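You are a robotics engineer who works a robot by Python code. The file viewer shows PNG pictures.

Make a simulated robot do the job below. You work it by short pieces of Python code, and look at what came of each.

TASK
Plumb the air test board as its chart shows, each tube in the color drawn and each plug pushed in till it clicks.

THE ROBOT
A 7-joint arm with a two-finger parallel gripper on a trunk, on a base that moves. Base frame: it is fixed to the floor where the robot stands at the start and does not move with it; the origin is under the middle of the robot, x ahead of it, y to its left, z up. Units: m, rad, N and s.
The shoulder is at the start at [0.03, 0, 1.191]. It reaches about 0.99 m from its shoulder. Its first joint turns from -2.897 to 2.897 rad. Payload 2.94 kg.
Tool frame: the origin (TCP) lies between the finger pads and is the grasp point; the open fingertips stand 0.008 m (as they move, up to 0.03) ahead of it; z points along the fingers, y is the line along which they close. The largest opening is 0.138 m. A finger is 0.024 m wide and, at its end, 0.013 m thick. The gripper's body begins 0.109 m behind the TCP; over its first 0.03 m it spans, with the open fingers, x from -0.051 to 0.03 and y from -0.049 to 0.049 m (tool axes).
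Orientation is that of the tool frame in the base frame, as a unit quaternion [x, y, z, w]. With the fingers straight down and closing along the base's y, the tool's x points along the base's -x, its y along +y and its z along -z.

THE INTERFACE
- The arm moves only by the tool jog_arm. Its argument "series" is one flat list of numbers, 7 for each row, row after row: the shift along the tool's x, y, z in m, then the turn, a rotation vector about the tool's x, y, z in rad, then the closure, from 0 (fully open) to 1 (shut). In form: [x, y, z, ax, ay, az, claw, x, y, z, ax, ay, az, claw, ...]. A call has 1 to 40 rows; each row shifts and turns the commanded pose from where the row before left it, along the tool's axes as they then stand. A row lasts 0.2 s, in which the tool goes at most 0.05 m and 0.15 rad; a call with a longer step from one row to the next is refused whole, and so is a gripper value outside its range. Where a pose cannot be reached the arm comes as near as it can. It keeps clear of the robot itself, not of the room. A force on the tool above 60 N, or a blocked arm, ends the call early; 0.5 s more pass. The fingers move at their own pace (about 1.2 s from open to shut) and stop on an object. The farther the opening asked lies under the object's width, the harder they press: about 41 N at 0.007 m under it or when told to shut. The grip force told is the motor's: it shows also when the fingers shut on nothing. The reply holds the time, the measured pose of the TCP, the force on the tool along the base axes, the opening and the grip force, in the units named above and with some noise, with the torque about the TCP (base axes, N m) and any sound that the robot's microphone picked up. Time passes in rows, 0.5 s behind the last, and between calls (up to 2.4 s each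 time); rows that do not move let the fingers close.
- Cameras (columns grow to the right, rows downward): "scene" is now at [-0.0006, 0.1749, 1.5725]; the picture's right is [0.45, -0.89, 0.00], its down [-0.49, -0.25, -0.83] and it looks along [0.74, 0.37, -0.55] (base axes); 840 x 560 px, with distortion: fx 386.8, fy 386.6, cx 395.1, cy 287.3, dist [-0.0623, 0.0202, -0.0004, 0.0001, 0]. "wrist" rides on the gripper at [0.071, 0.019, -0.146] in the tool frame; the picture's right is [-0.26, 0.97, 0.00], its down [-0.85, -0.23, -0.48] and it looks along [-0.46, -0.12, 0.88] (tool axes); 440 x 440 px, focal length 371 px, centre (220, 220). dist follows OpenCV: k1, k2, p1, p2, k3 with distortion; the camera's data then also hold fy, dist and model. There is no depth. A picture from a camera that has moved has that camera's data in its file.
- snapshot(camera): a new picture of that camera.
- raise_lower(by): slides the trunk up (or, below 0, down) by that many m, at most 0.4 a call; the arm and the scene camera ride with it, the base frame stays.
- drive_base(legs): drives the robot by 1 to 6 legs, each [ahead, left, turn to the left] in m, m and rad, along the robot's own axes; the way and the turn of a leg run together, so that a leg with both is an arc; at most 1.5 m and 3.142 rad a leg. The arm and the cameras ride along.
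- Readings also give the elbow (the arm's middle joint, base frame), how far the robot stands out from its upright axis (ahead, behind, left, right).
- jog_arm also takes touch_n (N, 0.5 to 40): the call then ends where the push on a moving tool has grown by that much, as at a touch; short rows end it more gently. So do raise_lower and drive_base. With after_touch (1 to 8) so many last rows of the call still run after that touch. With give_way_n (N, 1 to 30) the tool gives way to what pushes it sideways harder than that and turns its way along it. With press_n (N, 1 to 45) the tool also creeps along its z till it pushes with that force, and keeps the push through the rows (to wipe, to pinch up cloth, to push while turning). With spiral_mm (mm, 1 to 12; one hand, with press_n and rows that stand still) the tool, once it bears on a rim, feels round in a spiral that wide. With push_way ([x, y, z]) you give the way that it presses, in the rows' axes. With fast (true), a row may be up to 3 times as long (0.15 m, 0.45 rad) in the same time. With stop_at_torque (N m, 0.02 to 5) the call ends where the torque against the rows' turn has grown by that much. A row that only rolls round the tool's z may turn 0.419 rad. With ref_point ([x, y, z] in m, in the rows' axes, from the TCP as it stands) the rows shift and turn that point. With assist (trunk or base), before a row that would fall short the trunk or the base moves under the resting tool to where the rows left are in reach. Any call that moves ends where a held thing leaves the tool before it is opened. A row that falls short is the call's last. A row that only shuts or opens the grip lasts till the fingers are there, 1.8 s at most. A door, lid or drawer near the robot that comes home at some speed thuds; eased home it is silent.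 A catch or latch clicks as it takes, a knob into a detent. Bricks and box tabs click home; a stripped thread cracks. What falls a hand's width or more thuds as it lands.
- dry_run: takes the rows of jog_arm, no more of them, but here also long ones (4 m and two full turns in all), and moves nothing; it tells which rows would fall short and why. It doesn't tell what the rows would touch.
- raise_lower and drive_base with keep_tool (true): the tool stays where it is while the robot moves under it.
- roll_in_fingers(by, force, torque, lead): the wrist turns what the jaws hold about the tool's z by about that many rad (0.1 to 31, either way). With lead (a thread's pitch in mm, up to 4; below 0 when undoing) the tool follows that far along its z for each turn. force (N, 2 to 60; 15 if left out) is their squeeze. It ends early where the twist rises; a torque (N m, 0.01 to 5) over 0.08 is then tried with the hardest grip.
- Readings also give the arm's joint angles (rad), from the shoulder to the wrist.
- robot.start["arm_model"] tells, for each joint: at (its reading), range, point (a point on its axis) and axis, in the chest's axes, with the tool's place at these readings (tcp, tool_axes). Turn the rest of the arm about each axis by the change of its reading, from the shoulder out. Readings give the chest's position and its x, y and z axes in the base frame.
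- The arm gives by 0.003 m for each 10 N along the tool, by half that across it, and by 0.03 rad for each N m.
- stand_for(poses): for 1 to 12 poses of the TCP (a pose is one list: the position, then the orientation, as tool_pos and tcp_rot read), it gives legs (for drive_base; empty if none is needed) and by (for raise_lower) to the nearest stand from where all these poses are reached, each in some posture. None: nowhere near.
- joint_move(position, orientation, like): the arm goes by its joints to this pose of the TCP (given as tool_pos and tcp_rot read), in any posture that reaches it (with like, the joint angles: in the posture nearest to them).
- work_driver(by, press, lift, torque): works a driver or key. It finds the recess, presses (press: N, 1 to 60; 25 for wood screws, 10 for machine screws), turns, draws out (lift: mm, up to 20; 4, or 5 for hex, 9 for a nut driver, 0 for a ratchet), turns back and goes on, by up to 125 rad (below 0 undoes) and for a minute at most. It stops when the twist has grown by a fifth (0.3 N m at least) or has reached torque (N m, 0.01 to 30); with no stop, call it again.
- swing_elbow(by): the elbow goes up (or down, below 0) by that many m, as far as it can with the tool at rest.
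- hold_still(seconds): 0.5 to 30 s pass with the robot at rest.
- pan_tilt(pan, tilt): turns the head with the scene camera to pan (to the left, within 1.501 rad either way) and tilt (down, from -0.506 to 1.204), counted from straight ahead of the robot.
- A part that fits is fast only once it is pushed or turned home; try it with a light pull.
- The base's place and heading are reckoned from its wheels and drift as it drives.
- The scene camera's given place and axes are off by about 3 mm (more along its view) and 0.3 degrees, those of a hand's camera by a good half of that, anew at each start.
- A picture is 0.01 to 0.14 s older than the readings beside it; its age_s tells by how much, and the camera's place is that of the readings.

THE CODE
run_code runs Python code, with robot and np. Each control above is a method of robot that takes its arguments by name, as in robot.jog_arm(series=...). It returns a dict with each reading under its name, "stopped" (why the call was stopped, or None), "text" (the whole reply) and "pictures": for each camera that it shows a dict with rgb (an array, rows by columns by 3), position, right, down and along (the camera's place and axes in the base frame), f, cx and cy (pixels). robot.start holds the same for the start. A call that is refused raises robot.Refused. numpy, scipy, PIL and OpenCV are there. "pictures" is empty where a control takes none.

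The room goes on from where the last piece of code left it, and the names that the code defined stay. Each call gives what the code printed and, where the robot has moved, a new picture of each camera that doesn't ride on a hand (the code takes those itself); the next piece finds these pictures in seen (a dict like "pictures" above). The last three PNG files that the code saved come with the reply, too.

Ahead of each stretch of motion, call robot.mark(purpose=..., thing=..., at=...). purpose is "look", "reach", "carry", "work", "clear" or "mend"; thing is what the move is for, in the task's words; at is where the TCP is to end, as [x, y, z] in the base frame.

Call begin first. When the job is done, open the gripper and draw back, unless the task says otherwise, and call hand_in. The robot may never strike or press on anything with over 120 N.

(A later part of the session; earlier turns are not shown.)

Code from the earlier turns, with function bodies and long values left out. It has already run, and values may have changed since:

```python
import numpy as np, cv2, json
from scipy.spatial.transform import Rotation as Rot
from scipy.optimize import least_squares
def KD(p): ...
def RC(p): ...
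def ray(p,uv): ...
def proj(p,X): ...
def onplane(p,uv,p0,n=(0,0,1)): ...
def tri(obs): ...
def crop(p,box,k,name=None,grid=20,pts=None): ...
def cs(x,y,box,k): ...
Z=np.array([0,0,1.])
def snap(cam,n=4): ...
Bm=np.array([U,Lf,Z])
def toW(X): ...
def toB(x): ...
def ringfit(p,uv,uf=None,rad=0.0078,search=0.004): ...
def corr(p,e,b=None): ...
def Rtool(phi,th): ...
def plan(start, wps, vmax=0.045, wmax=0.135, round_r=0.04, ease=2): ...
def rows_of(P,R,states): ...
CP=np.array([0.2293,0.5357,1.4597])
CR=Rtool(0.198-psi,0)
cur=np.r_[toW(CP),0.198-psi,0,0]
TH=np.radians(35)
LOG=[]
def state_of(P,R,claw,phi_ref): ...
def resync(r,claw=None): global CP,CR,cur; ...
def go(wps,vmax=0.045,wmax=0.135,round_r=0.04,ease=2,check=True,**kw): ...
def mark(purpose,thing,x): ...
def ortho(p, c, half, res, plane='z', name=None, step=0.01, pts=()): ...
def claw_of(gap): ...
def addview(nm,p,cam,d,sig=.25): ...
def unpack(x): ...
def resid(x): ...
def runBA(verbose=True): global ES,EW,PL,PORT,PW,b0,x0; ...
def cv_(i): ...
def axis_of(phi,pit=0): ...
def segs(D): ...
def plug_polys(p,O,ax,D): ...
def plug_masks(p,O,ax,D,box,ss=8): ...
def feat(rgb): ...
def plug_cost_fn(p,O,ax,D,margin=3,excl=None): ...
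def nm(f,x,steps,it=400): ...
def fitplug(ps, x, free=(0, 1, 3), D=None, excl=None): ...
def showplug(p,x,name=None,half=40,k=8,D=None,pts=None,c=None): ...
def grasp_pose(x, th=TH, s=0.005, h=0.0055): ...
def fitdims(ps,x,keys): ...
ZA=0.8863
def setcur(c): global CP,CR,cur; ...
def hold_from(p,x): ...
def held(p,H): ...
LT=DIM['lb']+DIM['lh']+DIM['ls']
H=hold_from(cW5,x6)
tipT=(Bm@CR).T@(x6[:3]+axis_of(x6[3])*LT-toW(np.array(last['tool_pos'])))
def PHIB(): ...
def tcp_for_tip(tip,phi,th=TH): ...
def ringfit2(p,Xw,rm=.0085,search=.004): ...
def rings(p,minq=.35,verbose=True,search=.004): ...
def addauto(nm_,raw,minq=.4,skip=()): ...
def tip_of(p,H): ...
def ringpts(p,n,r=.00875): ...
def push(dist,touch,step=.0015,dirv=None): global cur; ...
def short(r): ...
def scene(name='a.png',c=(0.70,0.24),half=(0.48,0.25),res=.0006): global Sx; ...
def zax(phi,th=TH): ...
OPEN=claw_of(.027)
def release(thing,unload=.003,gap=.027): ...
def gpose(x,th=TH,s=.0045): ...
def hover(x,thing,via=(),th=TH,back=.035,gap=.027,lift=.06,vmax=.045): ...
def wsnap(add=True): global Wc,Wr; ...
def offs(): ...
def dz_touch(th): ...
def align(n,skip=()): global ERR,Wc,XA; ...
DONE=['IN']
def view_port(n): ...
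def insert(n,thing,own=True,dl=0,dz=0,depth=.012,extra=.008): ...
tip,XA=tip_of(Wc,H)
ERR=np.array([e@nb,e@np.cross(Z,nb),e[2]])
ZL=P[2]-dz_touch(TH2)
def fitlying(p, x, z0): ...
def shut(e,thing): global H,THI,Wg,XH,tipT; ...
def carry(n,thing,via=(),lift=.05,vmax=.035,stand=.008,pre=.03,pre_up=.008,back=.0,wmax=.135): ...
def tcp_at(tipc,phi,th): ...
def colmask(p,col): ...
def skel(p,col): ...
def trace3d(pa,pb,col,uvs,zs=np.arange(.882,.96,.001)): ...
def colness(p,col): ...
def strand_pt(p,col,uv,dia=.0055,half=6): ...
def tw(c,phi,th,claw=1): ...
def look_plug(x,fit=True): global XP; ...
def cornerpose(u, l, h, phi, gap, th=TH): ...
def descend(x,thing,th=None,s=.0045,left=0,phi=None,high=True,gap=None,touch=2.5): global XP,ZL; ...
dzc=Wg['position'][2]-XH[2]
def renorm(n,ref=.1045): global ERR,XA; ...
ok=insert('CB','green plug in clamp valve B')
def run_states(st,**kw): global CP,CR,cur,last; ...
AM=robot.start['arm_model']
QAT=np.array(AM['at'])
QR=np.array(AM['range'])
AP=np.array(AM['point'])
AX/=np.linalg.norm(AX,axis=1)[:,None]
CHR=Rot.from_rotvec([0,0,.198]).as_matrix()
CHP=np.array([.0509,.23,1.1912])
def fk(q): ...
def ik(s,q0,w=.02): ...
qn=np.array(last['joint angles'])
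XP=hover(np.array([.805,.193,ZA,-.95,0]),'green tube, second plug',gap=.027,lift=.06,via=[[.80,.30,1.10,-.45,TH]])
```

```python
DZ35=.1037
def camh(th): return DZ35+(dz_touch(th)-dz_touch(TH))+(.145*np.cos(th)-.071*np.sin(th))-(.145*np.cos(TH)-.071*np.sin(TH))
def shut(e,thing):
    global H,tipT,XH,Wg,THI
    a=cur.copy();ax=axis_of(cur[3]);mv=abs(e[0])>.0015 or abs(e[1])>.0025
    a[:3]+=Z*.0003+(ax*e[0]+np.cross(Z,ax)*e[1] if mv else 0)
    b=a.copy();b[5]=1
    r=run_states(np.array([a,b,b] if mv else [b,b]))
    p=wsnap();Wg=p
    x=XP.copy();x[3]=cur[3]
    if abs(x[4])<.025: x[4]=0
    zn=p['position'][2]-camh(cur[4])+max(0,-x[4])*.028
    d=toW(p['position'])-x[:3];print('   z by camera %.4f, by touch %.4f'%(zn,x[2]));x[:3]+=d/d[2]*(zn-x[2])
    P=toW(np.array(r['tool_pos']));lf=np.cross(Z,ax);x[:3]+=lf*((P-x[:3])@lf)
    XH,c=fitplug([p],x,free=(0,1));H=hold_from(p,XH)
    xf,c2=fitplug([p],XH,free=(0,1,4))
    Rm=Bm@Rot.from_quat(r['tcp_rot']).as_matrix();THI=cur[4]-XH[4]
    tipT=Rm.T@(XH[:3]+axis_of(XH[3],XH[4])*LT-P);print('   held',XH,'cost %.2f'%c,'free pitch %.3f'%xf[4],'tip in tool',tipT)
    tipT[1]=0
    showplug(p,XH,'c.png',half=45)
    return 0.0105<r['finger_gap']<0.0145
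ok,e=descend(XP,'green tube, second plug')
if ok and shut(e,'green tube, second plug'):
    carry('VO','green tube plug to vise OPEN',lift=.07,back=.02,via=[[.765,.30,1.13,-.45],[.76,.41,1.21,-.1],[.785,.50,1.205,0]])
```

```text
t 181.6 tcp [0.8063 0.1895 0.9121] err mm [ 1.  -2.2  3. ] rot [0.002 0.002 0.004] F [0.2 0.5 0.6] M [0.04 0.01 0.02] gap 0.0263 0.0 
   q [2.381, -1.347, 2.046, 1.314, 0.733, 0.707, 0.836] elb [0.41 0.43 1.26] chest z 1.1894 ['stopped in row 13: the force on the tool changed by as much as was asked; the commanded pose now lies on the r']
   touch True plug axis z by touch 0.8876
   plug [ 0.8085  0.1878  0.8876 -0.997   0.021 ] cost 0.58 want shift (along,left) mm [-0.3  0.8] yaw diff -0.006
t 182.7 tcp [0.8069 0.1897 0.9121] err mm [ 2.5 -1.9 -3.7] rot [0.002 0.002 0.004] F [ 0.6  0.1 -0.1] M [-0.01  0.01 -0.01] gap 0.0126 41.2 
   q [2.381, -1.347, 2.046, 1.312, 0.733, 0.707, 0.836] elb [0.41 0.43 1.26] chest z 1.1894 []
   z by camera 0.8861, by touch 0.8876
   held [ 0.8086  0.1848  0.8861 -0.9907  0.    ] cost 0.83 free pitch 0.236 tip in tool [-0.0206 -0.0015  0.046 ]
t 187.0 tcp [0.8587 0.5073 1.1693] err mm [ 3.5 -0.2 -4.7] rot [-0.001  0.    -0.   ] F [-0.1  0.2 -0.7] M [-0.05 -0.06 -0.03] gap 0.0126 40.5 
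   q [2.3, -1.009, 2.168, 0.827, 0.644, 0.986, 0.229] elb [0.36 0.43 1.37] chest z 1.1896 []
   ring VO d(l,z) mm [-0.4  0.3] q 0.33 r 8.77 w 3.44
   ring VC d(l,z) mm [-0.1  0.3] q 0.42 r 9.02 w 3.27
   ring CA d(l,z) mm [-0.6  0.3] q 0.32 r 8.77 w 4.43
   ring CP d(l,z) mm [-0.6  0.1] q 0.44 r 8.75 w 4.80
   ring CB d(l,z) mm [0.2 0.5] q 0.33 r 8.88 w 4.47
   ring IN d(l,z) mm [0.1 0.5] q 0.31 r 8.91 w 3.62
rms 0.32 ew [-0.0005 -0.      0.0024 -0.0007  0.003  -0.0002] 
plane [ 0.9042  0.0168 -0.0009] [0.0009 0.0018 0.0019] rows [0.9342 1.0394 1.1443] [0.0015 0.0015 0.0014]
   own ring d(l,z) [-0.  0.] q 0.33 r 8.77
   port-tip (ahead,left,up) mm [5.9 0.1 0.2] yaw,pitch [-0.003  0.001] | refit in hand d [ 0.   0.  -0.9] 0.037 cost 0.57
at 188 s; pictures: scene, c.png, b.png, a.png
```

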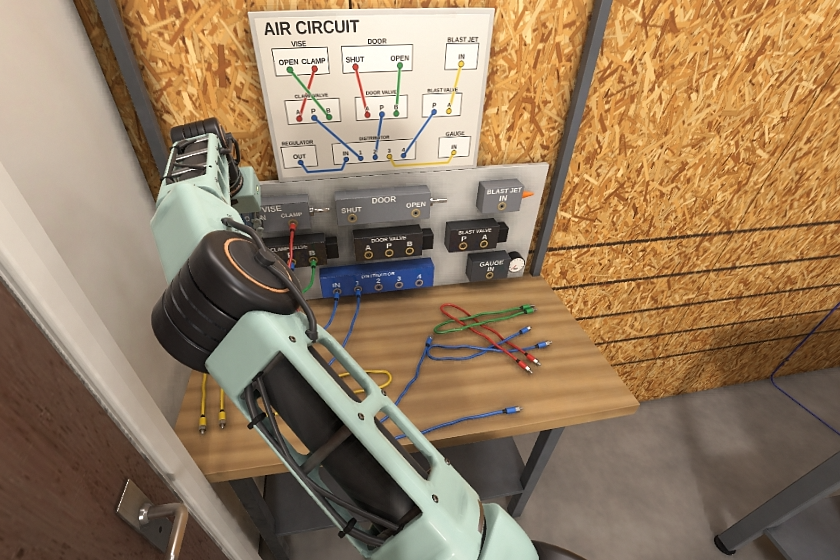

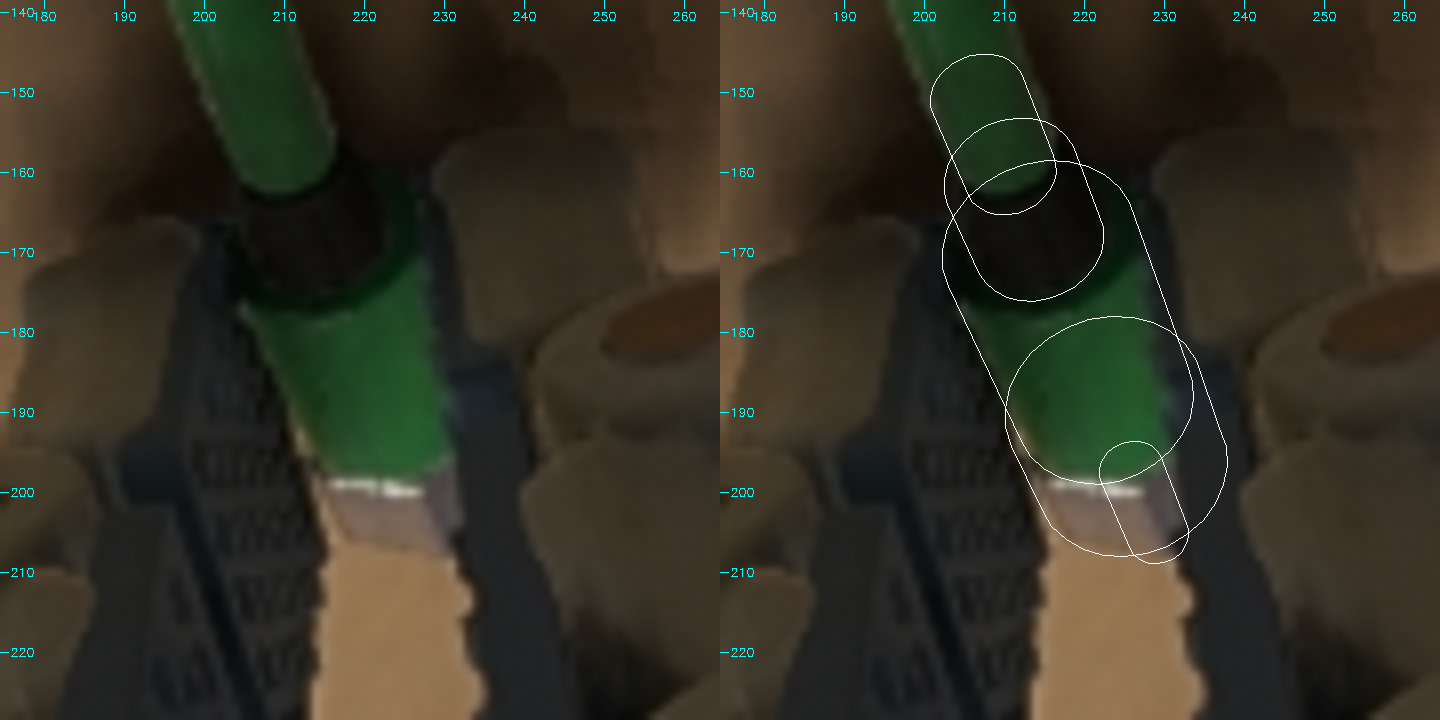

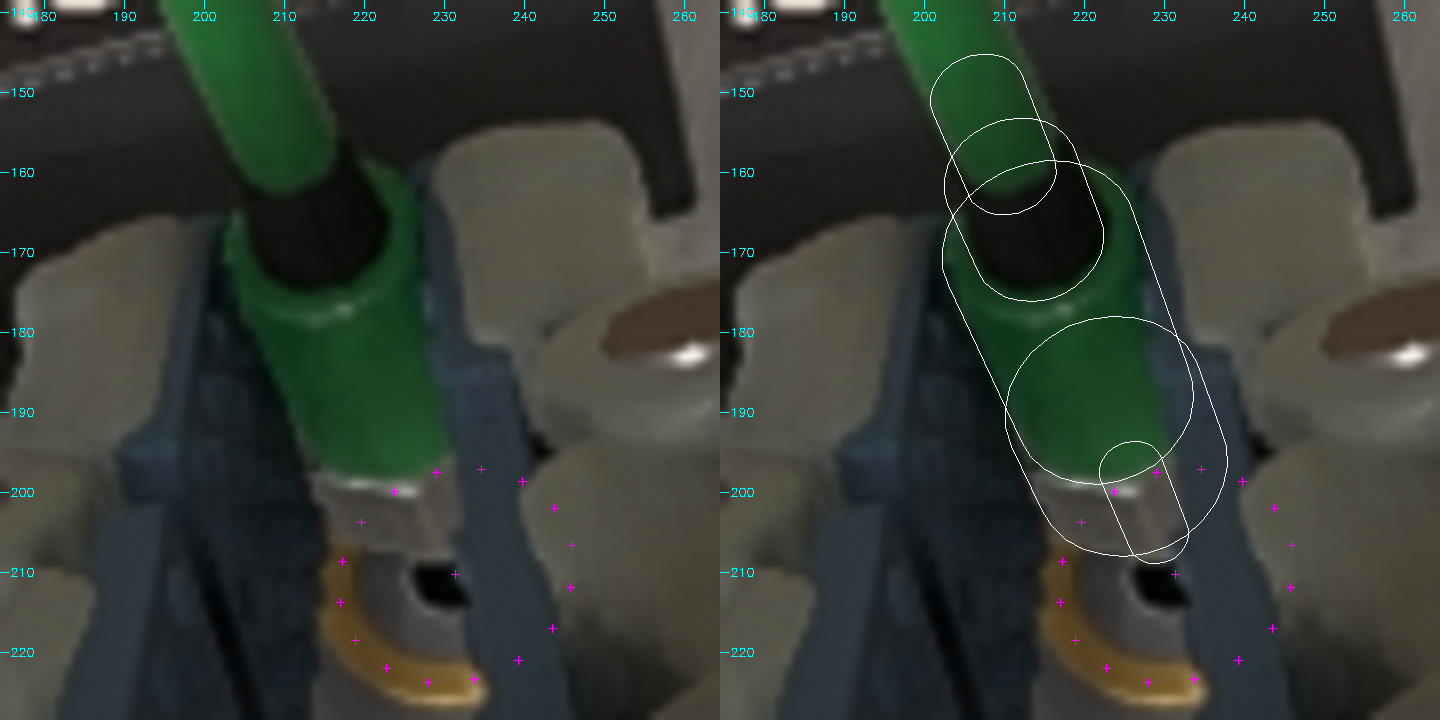

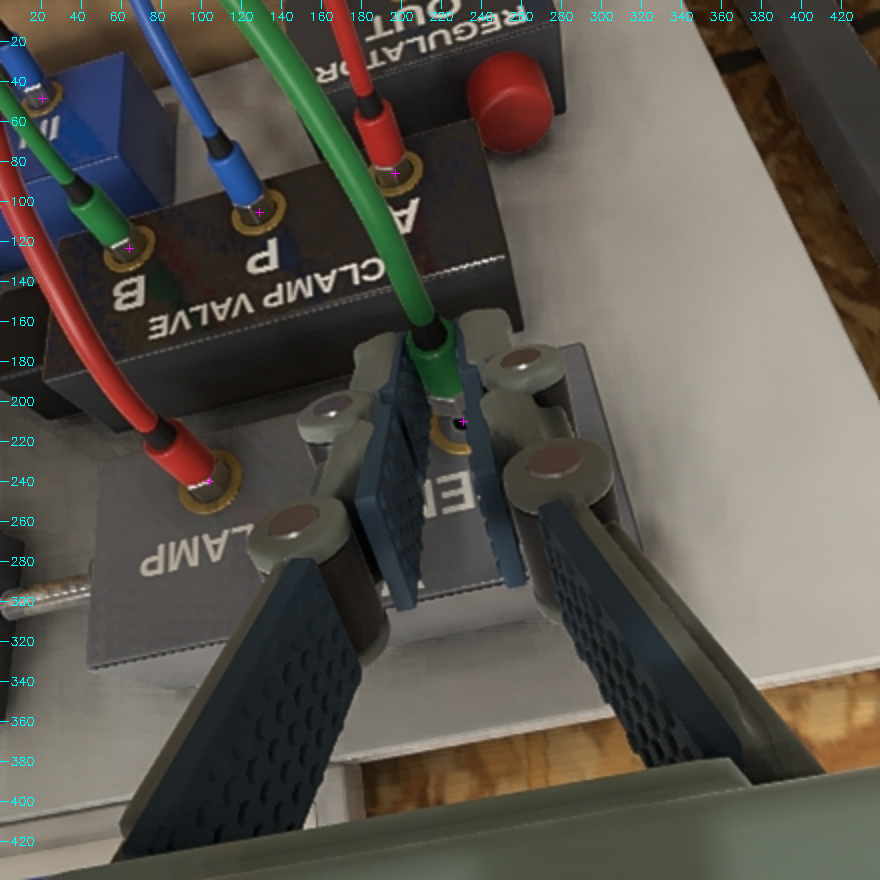

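```python
ok=insert('VO','green plug in vise OPEN',dz=.0002);print(ok)
scene()
```

```text
correcting (left,up) mm [ 0.1 -0.3]
t 190.0 tcp [0.8697 0.5059 1.1695] err mm [ 2.6 -1.5 -4.2] rot [-0.002  0.003 -0.001] F [-0.3 -0.3 -0.5] M [-0.03  0.05 -0.02] gap 0.0126 40.5 
   q [2.347, -1.045, 2.171, 0.737, 0.653, 1.021, 0.246] elb [0.38 0.42 1.35] chest z 1.1896 []
   depth mm 5.1
t 192.3 tcp [0.8781 0.5072 1.1695] err mm [-3.   0.  -4.2] rot [-0.004  0.016 -0.004] F [-10.9  -1.7  -0.9] M [-0.04  0.28 -0.02] gap 0.0126 40.7 
   q [2.41, -1.091, 2.176, 0.606, 0.661, 1.087, 0.278] elb [0.4  0.41 1.34] chest z 1.1895 ['heard: snap']
   depth mm 13.5
t 193.3 tcp [0.8788 0.506  1.1687] err mm [ 7.8 -1.4 -5. ] rot [-0.002 -0.01   0.002] F [10.   1.6  0. ] M [ 0.02 -0.2   0.08] gap 0.0126 41.3 
   q [2.358, -1.056, 2.169, 0.719, 0.66, 1.011, 0.244] elb [0.38 0.42 1.35] chest z 1.1904 ['mean force: [8.83, 3.41, -0.19]']
   pull 9.3 N, came back -0.8 mm
True
at 193 s; pictures: scene, b.png, a.png
```

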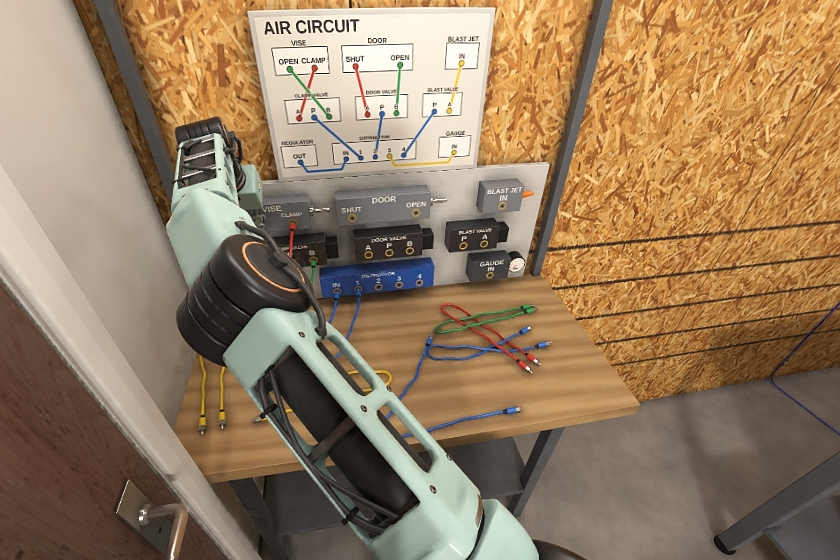

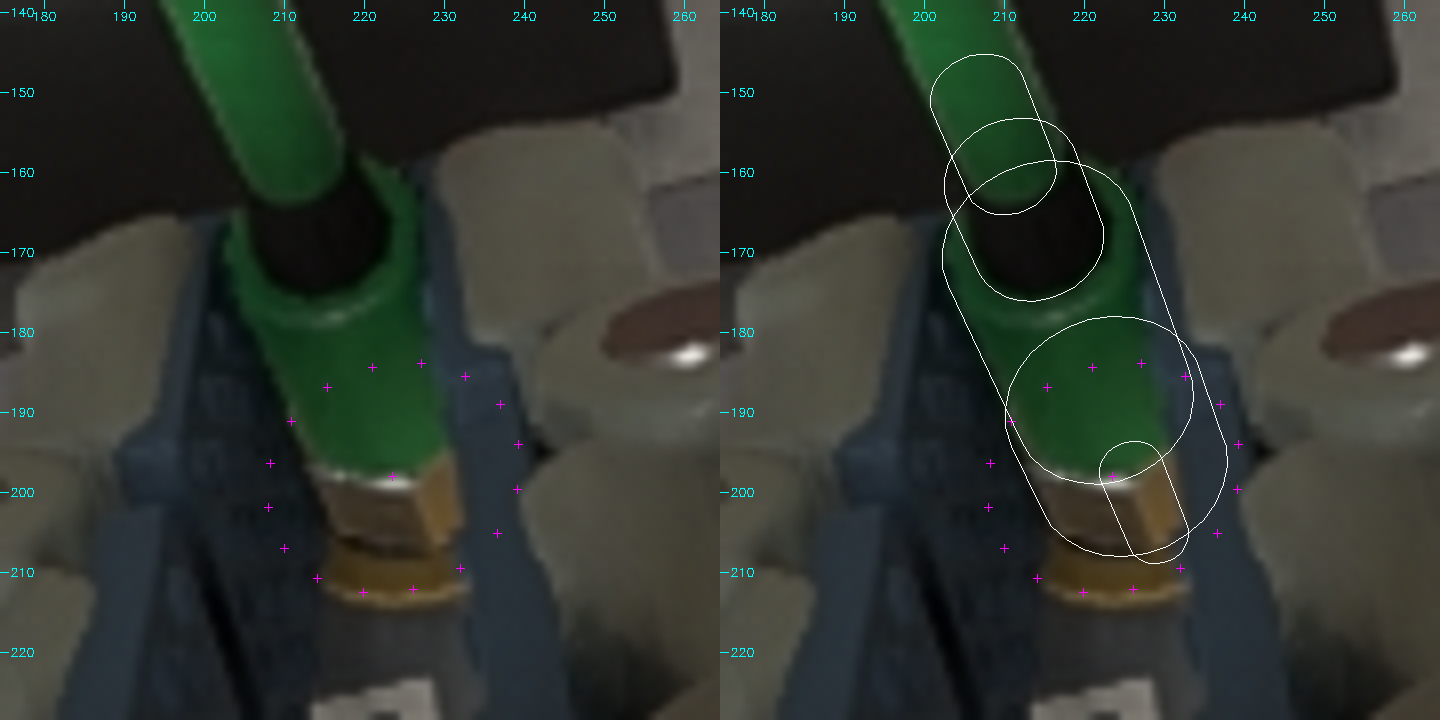

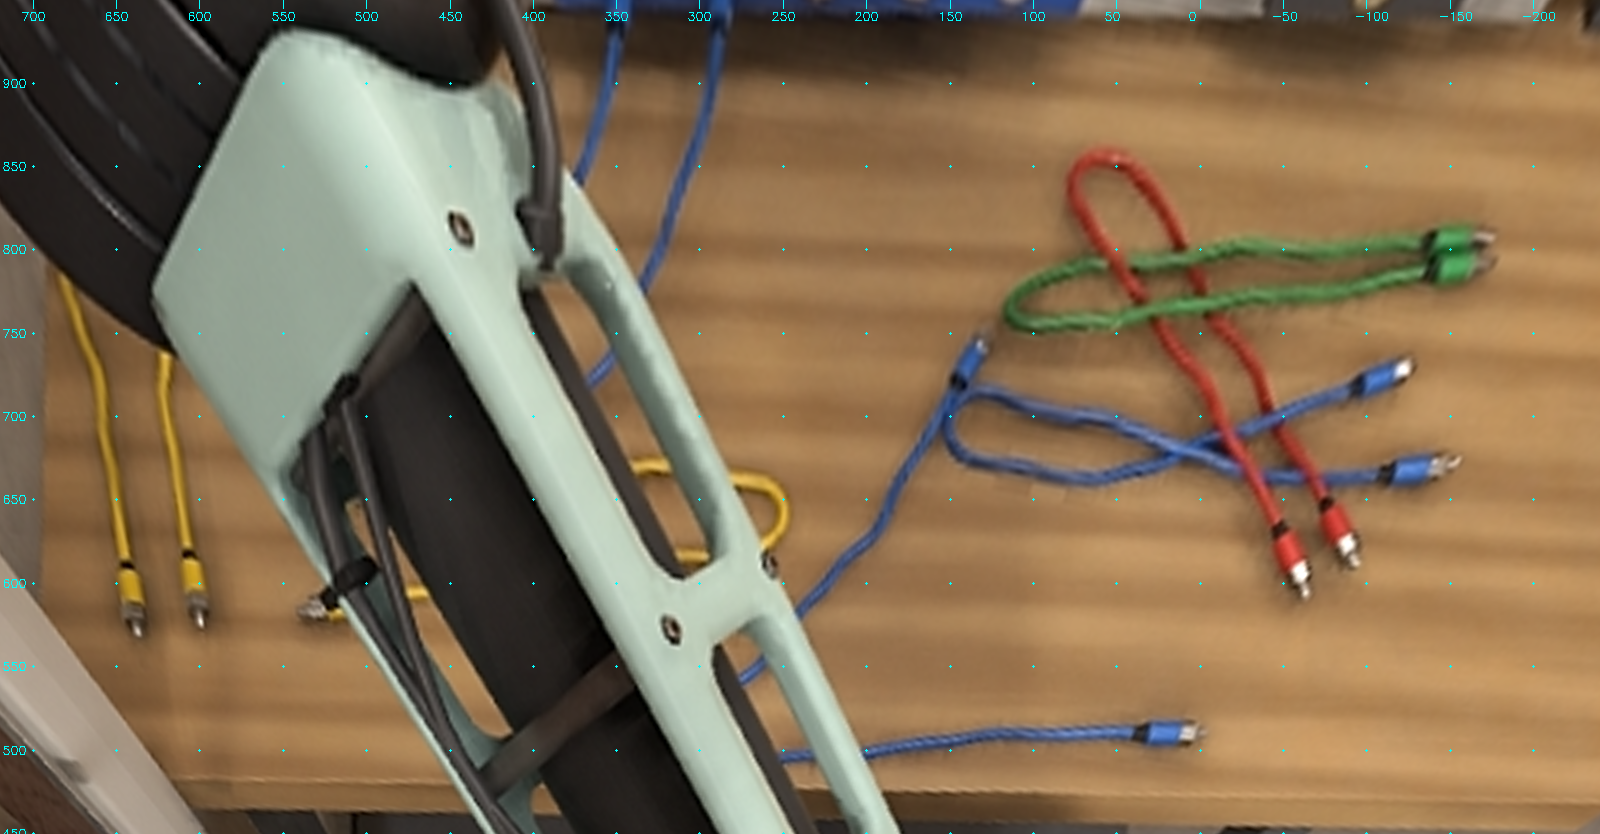

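```python
qn=np.array(last['joint angles']);QN=np.array([-.3,.9,-.2,1.3,0,.4,.3])
def jpath(qa,qb):
    Q=[qa+(qb-qa)*t for t in np.linspace(0,1,25)];F=[fk(q) for q in Q]
    P=np.array([toW(f[0]) for f in F]);d=P[-1]-P[0];t=np.clip((P-P[0])@d/(d@d),0,1)
    dev=np.linalg.norm(P-P[0]-t[:,None]*d,axis=1).max()
    return dev,P,np.array([f[2][3] for f in F]),np.array([f[2][5] for f in F])
for A_ in ([.80,.48,1.25,0,TH],[.68,.36,1.27,-.1,TH],[.62,.28,1.25,-.2,TH],[.58,.22,1.15,-.3,TH]):
    qa,e=ik(A_,qn)
    for B_ in ([.68,.16,1.05,-.45,TH],[.62,.18,1.15,-.45,TH],[.62,.18,1.25,-.3,TH]):
        qb,e2=ik(B_,np.array([-.3,.4,-.3,1.9,0,.4,.3]))
        dev,P,E,Wp=jpath(qa,qb)
        print(A_[:3],B_[:3],'dev %.2f'%dev,qa.round(2),qb.round(2),'mid',P[12].round(2),'lmax',P[:,1].max().round(2),Wp[:,1].max().round(2),'zmin',P[:,2].min().round(2))
```

```text
[0.8, 0.48, 1.25] [0.68, 0.16, 1.05] dev 0.37 [ 2.14 -0.78  2.09  1.07  0.58  1.    0.14] [-0.64  0.44 -0.7   2.08 -0.02  0.17  0.53] mid [0.71 0.25 1.51] lmax 0.48 0.49 zmin 1.05
[0.8, 0.48, 1.25] [0.62, 0.18, 1.15] dev 0.31 [ 2.14 -0.78  2.09  1.07  0.58  1.    0.14] [-0.41  0.04 -0.31  2.15 -0.64  0.49  1.05] mid [0.65 0.29 1.5 ] lmax 0.48 0.49 zmin 1.15
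[0.8, 0.48, 1.25] [0.62, 0.18, 1.25] dev 0.28 [ 2.14 -0.78  2.09  1.07  0.58  1.    0.14] [-0.27 -0.1  -0.21  1.99 -0.34  0.69  0.55] mid [0.63 0.33 1.52] lmax 0.48 0.5 zmin 1.25
[0.68, 0.36, 1.27] [0.68, 0.16, 1.05] dev 0.14 [ 1.62 -0.51  1.61  1.68  0.51  0.84  0.02] [-0.64  0.44 -0.7   2.08 -0.02  0.17  0.53] mid [0.69 0.22 1.3 ] lmax 0.36 0.38 zmin 1.05
[0.68, 0.36, 1.27] [0.62, 0.18, 1.15] dev 0.13 [ 1.62 -0.51  1.61  1.68  0.51  0.84  0.02] [-0.41  0.04 -0.31  2.15 -0.64  0.49  1.05] mid [0.63 0.23 1.33] lmax 0.36 0.38 zmin 1.15
[0.68, 0.36, 1.27] [0.62, 0.18, 1.25] dev 0.12 [ 1.62 -0.51  1.61  1.68  0.51  0.84  0.02] [-0.27 -0.1  -0.21  1.99 -0.34  0.69  0.55] mid [0.62 0.26 1.37] lmax 0.36 0.38 zmin 1.25
[0.62, 0.28, 1.25] [0.68, 0.16, 1.05] dev 0.06 [ 2.24  0.08  2.57  1.96 -0.48  0.75  0.78] [-0.64  0.44 -0.7   2.08 -0.02  0.17  0.53] mid [0.66 0.25 1.13] lmax 0.28 0.31 zmin 1.02
[0.62, 0.28, 1.25] [0.62, 0.18, 1.15] dev 0.02 [ 2.24  0.08  2.57  1.96 -0.48  0.75  0.78] [-0.41  0.04 -0.31  2.15 -0.64  0.49  1.05] mid [0.63 0.23 1.18] lmax 0.28 0.31 zmin 1.15
[0.62, 0.28, 1.25] [0.62, 0.18, 1.25] dev 0.04 [ 2.24  0.08  2.57  1.96 -0.48  0.75  0.78] [-0.27 -0.1  -0.21  1.99 -0.34  0.69  0.55] mid [0.62 0.23 1.21] lmax 0.28 0.31 zmin 1.21
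[0.58, 0.22, 1.15] [0.68, 0.16, 1.05] dev 0.07 [ 2.35  0.1   2.57  2.29 -0.74  0.49  1.07] [-0.64  0.44 -0.7   2.08 -0.02  0.17  0.53] mid [0.62 0.23 1.08] lmax 0.23 0.27 zmin 1.01
[0.58, 0.22, 1.15] [0.62, 0.18, 1.15] dev 0.03 [ 2.35  0.1   2.57  2.29 -0.74  0.49  1.07] [-0.41  0.04 -0.31  2.15 -0.64  0.49  1.05] mid [0.6  0.2  1.12] lmax 0.22 0.27 zmin 1.12
[0.58, 0.22, 1.15] [0.62, 0.18, 1.25] dev 0.02 [ 2.35  0.1   2.57  2.29 -0.74  0.49  1.07] [-0.27 -0.1  -0.21  1.99 -0.34  0.69  0.55] mid [0.6  0.19 1.16] lmax 0.22 0.27 zmin 1.14
at 193 s; pictures: none, as the robot has not moved
```

```python
release('green plug in vise OPEN',unload=.0045,gap=.027)
xg=np.array([.725,.141,ZA,-.45,0])
mark('reach','blue tube for distributor 2',gpose(xg))
a=cur.copy();a[:3]-=zax(a[3])*.07
go([a,[.68,.36,1.27,-.1,TH,OPEN]])
B_=[.685,.16,1.04,-.45,TH]
qb,e=ik(B_,np.array([-.3,.4,-.3,1.9,0,.4,.3]))
r=robot.joint_move(position=[float(v) for v in toB(np.array(B_[:3]))],orientation=[float(v) for v in Rot.from_matrix(Rtool(B_[3],B_[4])).as_quat()],like=[float(v) for v in qb]);last=r
setcur(np.r_[B_,OPEN]);short(r)
p=wsnap();crop(p,(0,0,440,440),2,'a.png');ortho(p,[.72,.14,ZA],.08,.0002,name='b.png');scene('c.png')
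```

```text
t 194.2 tcp [0.8771 0.5069 1.1683] err mm [ 1.6 -0.4 -5.4] rot [ 0.    -0.003  0.002] F [-0.4 -0.3 -0.1] M [ 0.02 -0.   -0.04] gap 0.0268 0.1 
   q [2.372, -1.066, 2.171, 0.688, 0.663, 1.033, 0.253] elb [0.38 0.41 1.35] chest z 1.1886 []
t 196.6 tcp [0.6821 0.3584 1.2647] err mm [ 2.1 -1.6 -5.3] rot [-0.     0.     0.001] F [-0.7 -0.3  0.7] M [ 0.    0.01 -0.03] gap 0.0268 0.0 
   q [1.644, -0.443, 1.698, 1.688, 0.386, 0.805, 0.105] elb [0.18 0.37 1.51] chest z 1.1886 []
t 201.5 tcp [0.6853 0.1601 1.0394] err mm [ 0.3  0.1 -0.6] rot [0.005 0.002 0.004] F [0.4 0.3 0.2] M [ 0.03 -0.01  0.01] gap 0.0268 0.2 
   q [-0.607, 0.466, -0.665, 2.066, 0.016, 0.152, 0.496] elb [0.29 0.3  1.5 ] chest z 1.1887 []
at 202 s; pictures: scene, a.png, b.png, c.png
```

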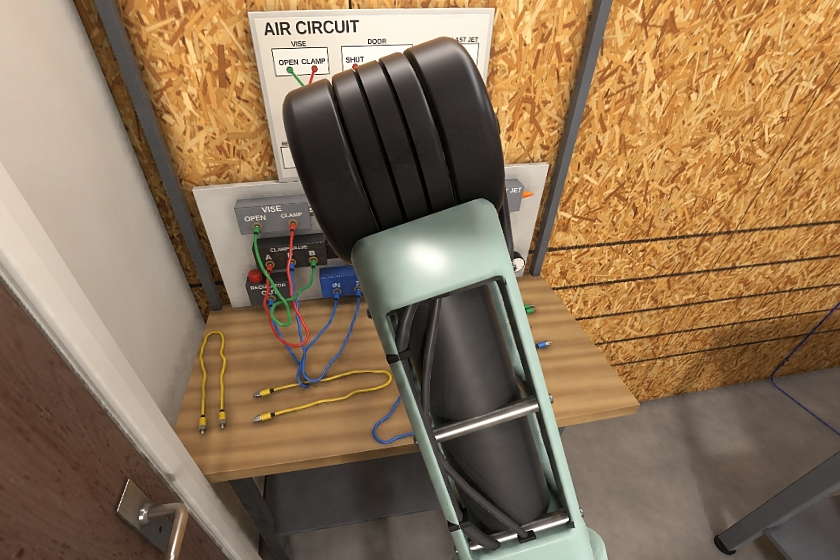

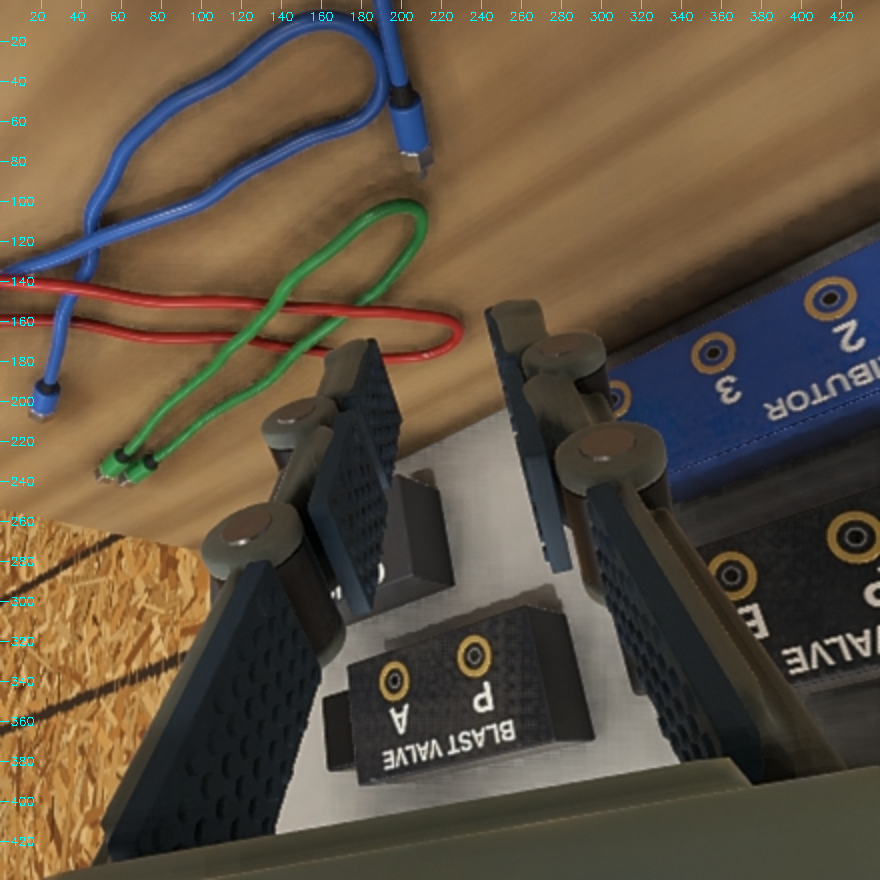

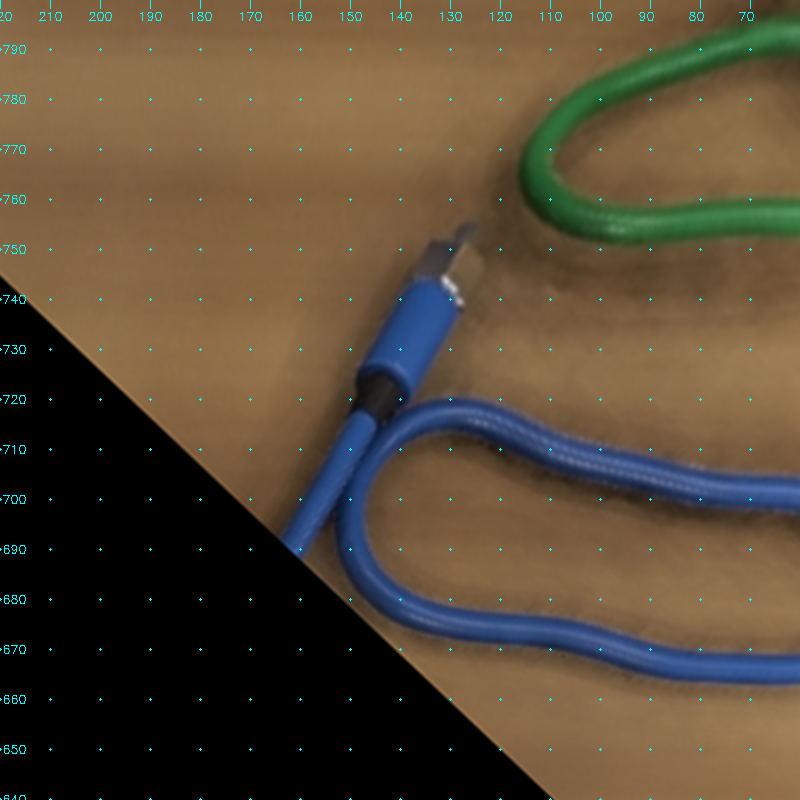

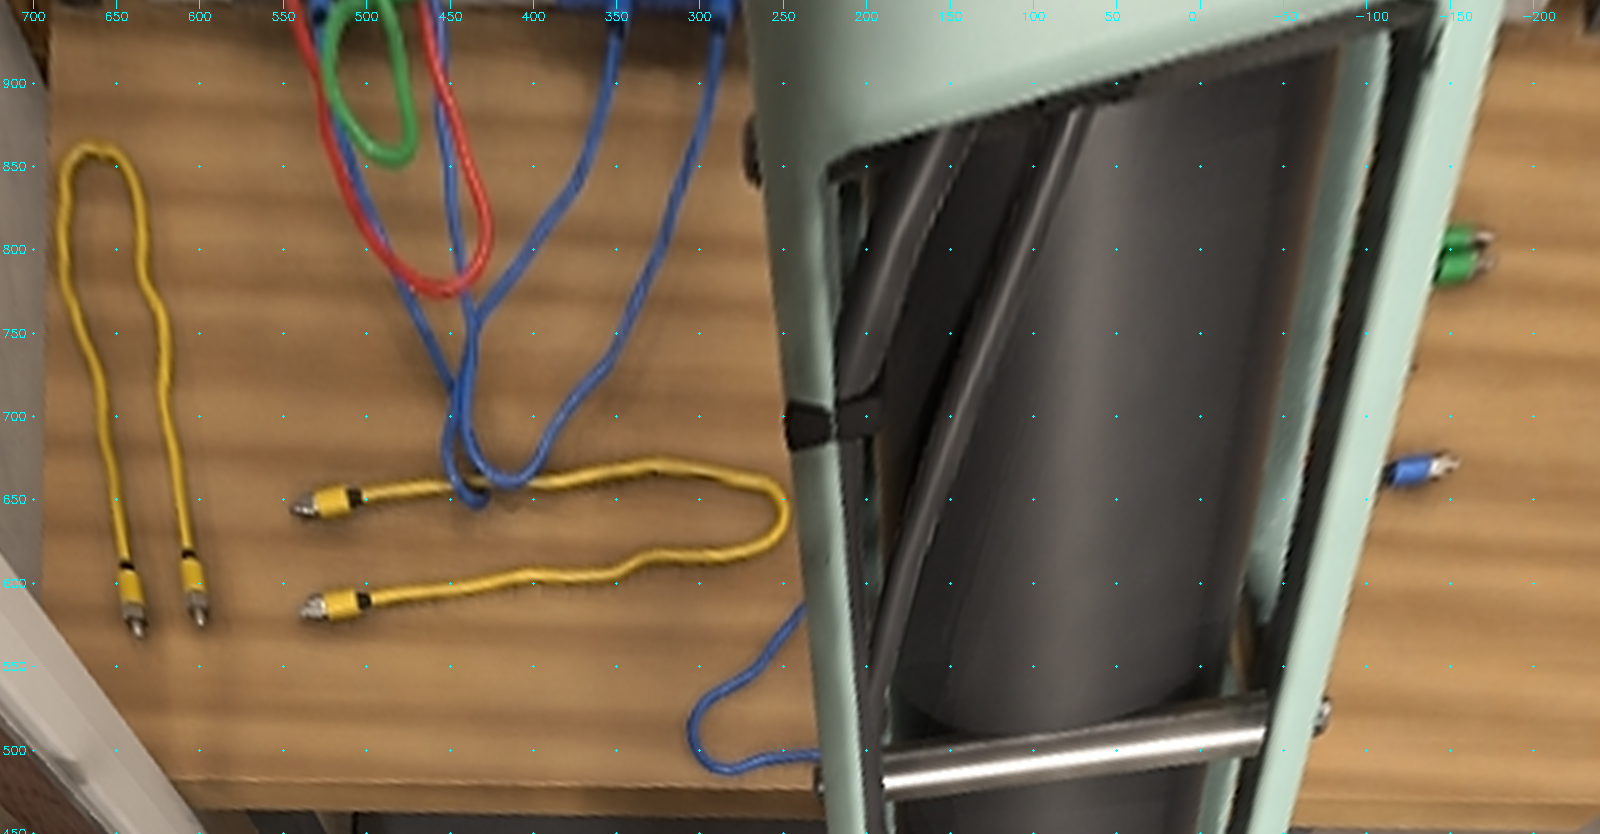

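```python
def descend(x,thing,th=None,s=.0045,left=0,phi=None,high=True,gap=None,touch=2.5,fwd=0):
    global XP,ZL
    th=cur[4] if th is None else th;phi=x[3] if phi is None else phi;ax=axis_of(phi)
    def gp(x):
        c=x[:3]+axis_of(x[3])*.006-ax*.006
        return gpose(np.r_[c,phi,0],th,s)
    off=offs();G=gp(x)-off+np.cross(Z,ax)*left;c=cur[5] if gap is None else claw_of(gap)
    mark('reach',thing,G)
    def w(d,h): return np.r_[G+ax*d+Z*h,phi,th,c]
    a=w(0,.0035)
    if fwd: a=w(0,.002);wps=[w(fwd-.003,.018),w(fwd,.002),a]
    else: wps=[w(-.004,.016) if high else w(-.022,.0035),a]
    st=np.vstack([plan(cur,wps,vmax=.005,wmax=.03,ease=0,round_r=.003 if fwd else .008),plan(a,[w(0,-.005)],vmax=.0013,ease=0)])
    r=run_states(st,touch_n=touch)
    P=toW(np.array(r['tool_pos']));setcur(np.r_[P-off,phi,th,c])
    ZL=P[2]-dz_touch(th);print('   touch',bool(r['stopped']),'plug axis z by touch',round(ZL,4))
    ok=bool(r['stopped']) and abs(ZL-ZA)<.003
    p=wsnap();x=x.copy();zc=p['position'][2]-camh(th)+.0003
    d=toW(p['position'])-x[:3];x[:2]+=d[:2]/d[2]*((zc if ok else ZA)-ZA)
    XP,cst=fitlying(p,x,zc if ok else ZA)
    e=gp(XP)-P;e=np.array([e@ax,e@np.cross(Z,ax)])
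    print('   plug',XP,'cost %.2f'%cst,'want shift (along,left) mm',(e*1e3).round(1),'yaw diff %.3f'%(XP[3]-cur[3]))
    showplug(p,XP,'b.png',half=45);crop(p,(0,0,440,440),2,'a.png')
    return ok and abs(e[1])<.004 and abs(e[0])<.005 and cst<.75,e
addauto('h',Wr,skip=DONE)
XP,c=fitlying(p,[.722,.143,ZA,-.52,0],ZA);print(XP,c)
G=gpose(XP);go([np.r_[G-zax(XP[3])*.035+axis_of(XP[3])*.008,XP[3],TH,claw_of(.023)]])
XP=look_plug(XP)
ok,e=descend(XP,'blue tube for distributor 2',fwd=.012)
```

```text
ring DP d(l,z) mm [-0.4  0. ] q 0.72 r 8.75 w 4.57
   ring DB d(l,z) mm [-0.   0.2] q 0.75 r 8.72 w 4.70
   ring BP d(l,z) mm [0.3 0.2] q 0.99 r 8.65 w 5.28
   ring BA d(l,z) mm [0.9 0.3] q 0.93 r 8.59 w 5.26
   ring D2 d(l,z) mm [-0.6  0.5] q 1.00 r 8.82 w 3.91
   ring D3 d(l,z) mm [-0.3  0.6] q 1.00 r 8.81 w 4.00
   ring D4 d(l,z) mm [-0.1  0.7] q 0.51 r 8.81 w 4.06
[ 0.7212  0.1438  0.8875 -0.4989 -0.0416] 0.44513652673551735
t 203.0 tcp [0.7077 0.15   0.9393] err mm [-0.4 -0.9 -0. ] rot [ 0.    -0.001 -0.001] F [-1.   0.3 -0.4] M [ 0.03 -0.01 -0.03] gap 0.0241 0.0 
   q [-0.476, 0.735, -0.534, 1.995, 0.096, -0.026, 0.545] elb [0.37 0.31 1.44] chest z 1.1887 []
plug [ 0.7205  0.1454  0.887  -0.5143 -0.0251] cost 0.44 moved mm [-0.7  1.5]
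t 206.2 tcp [0.7192 0.1473 0.9118] err mm [ 0.8 -0.5  6.1] rot [ 0.    -0.    -0.005] F [0.1 0.6 1.4] M [-0.02  0.02  0.03] gap 0.0241 0.0 
   q [-0.456, 0.819, -0.513, 1.941, 0.12, -0.045, 0.562] elb [0.39 0.32 1.41] chest z 1.1886 ['stopped in row 14: the force on the tool changed by as much as was asked; the commanded pose now lies on the r']
   touch True plug axis z by touch 0.8873
   plug [ 0.7224  0.142   0.8841 -0.51    0.0018] cost 0.46 want shift (along,left) mm [ 2.5 -3. ] yaw diff 0.004
at 207 s; pictures: scene, b.png, a.png
```

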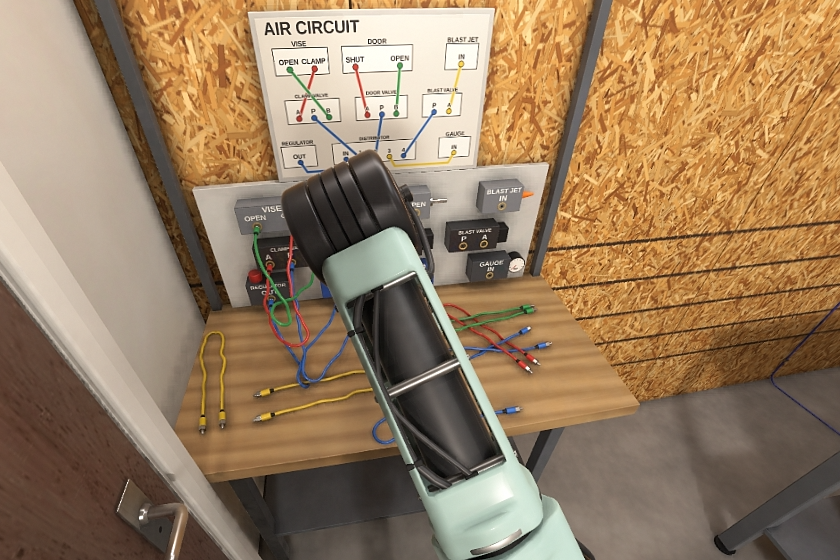

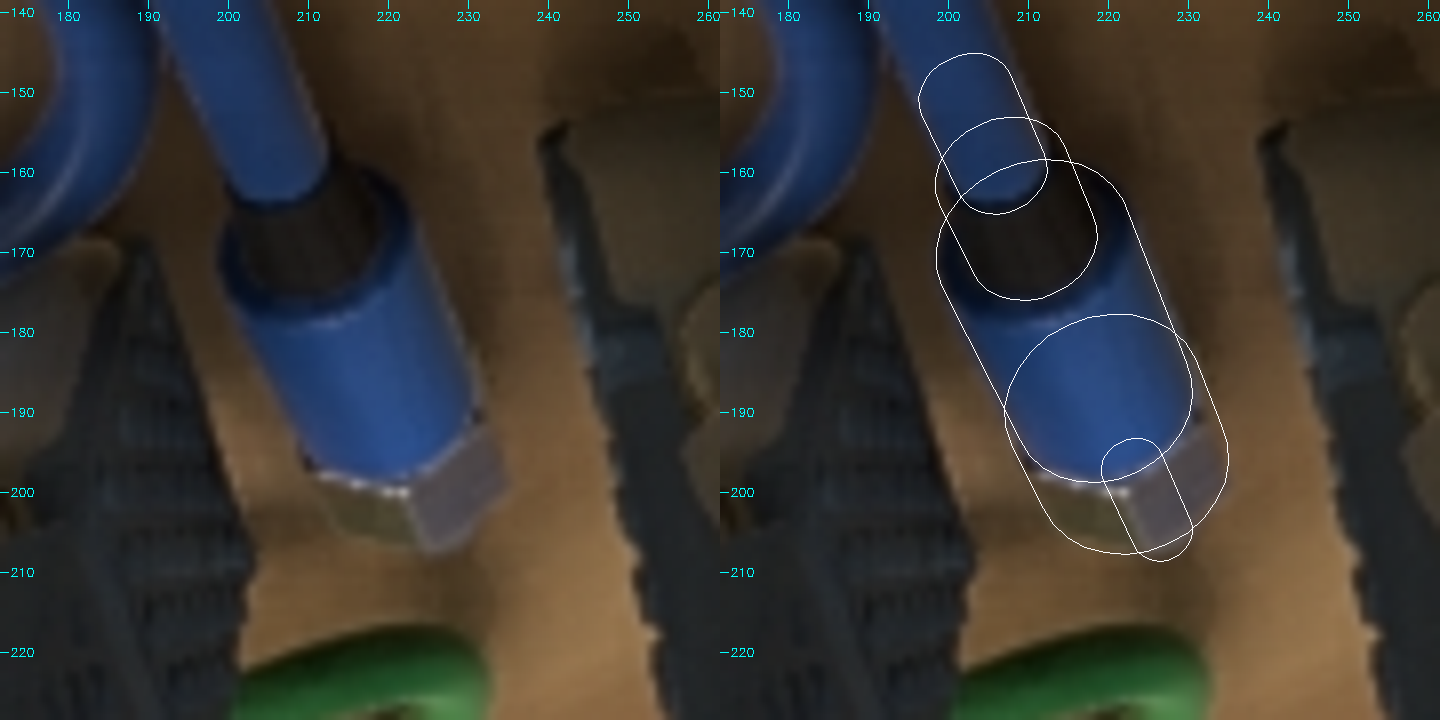

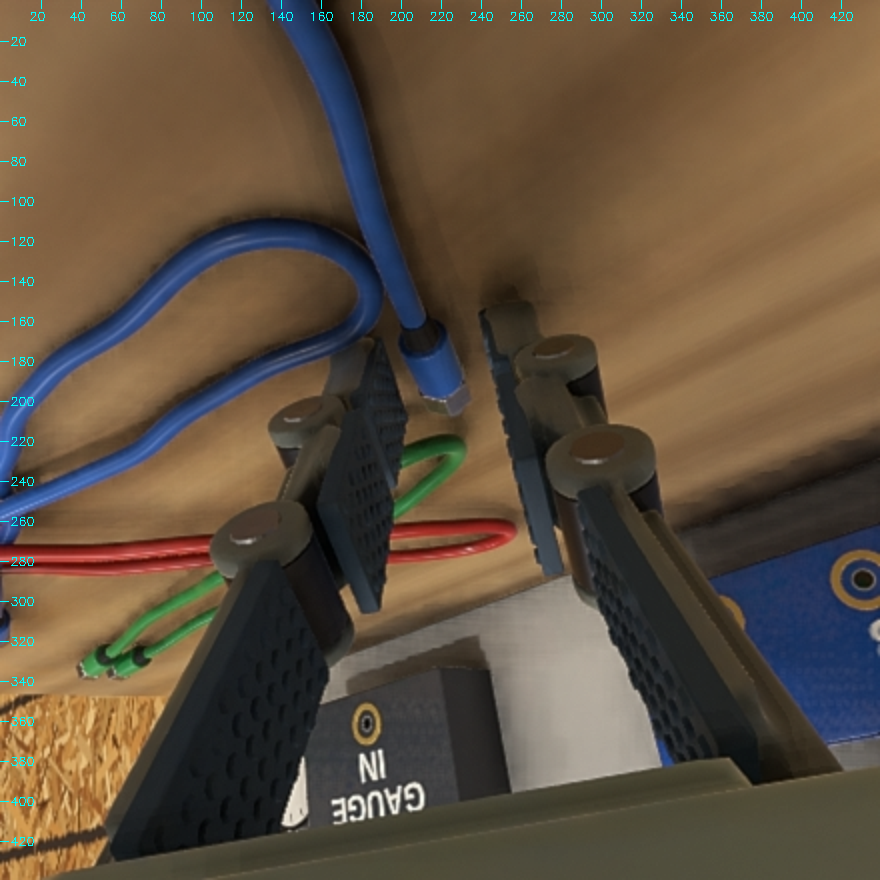

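```python
okg=shut(np.zeros(2),'blue tube for distributor 2');print(okg,last['finger_gap'],last['joint_angles'] if 'joint_angles' in last else list(last.keys()))
crop(Wg,(0,0,440,440),2,'a.png');scene('s.png')
```

```text
t 210.9 tcp [0.7192 0.1473 0.9117] err mm [-0.4 -0.9 -0.4] rot [ 0.002 -0.001 -0.005] F [ 0.4 -0.5 -0.2] M [ 0.02 -0.02  0.03] gap 0.0123 41.0 
   q [-0.456, 0.819, -0.513, 1.941, 0.12, -0.045, 0.562] elb [0.39 0.32 1.41] chest z 1.1887 []
   z by camera 0.8838, by touch 0.8841
   held [ 0.7238  0.143   0.8838 -0.5143  0.    ] cost 0.76 free pitch 0.043 tip in tool [-0.0203 -0.0013  0.0482]
True 0.0123 ['stopped', 'text', 'time', 'tool_pos', 'tcp_rot', 'ft_force', 'moment', 'finger_gap', 'finger_force', 'joint angles', 'elbow', "joints allow a turn about the tool's z of", 'trunk travel left (down, up)', 'robot x, y, heading', 'stands out', 'chest position', 'chest axes', 'head pan, tilt', 'pictures']
at 215 s; pictures: scene, c.png, a.png, s.png
```

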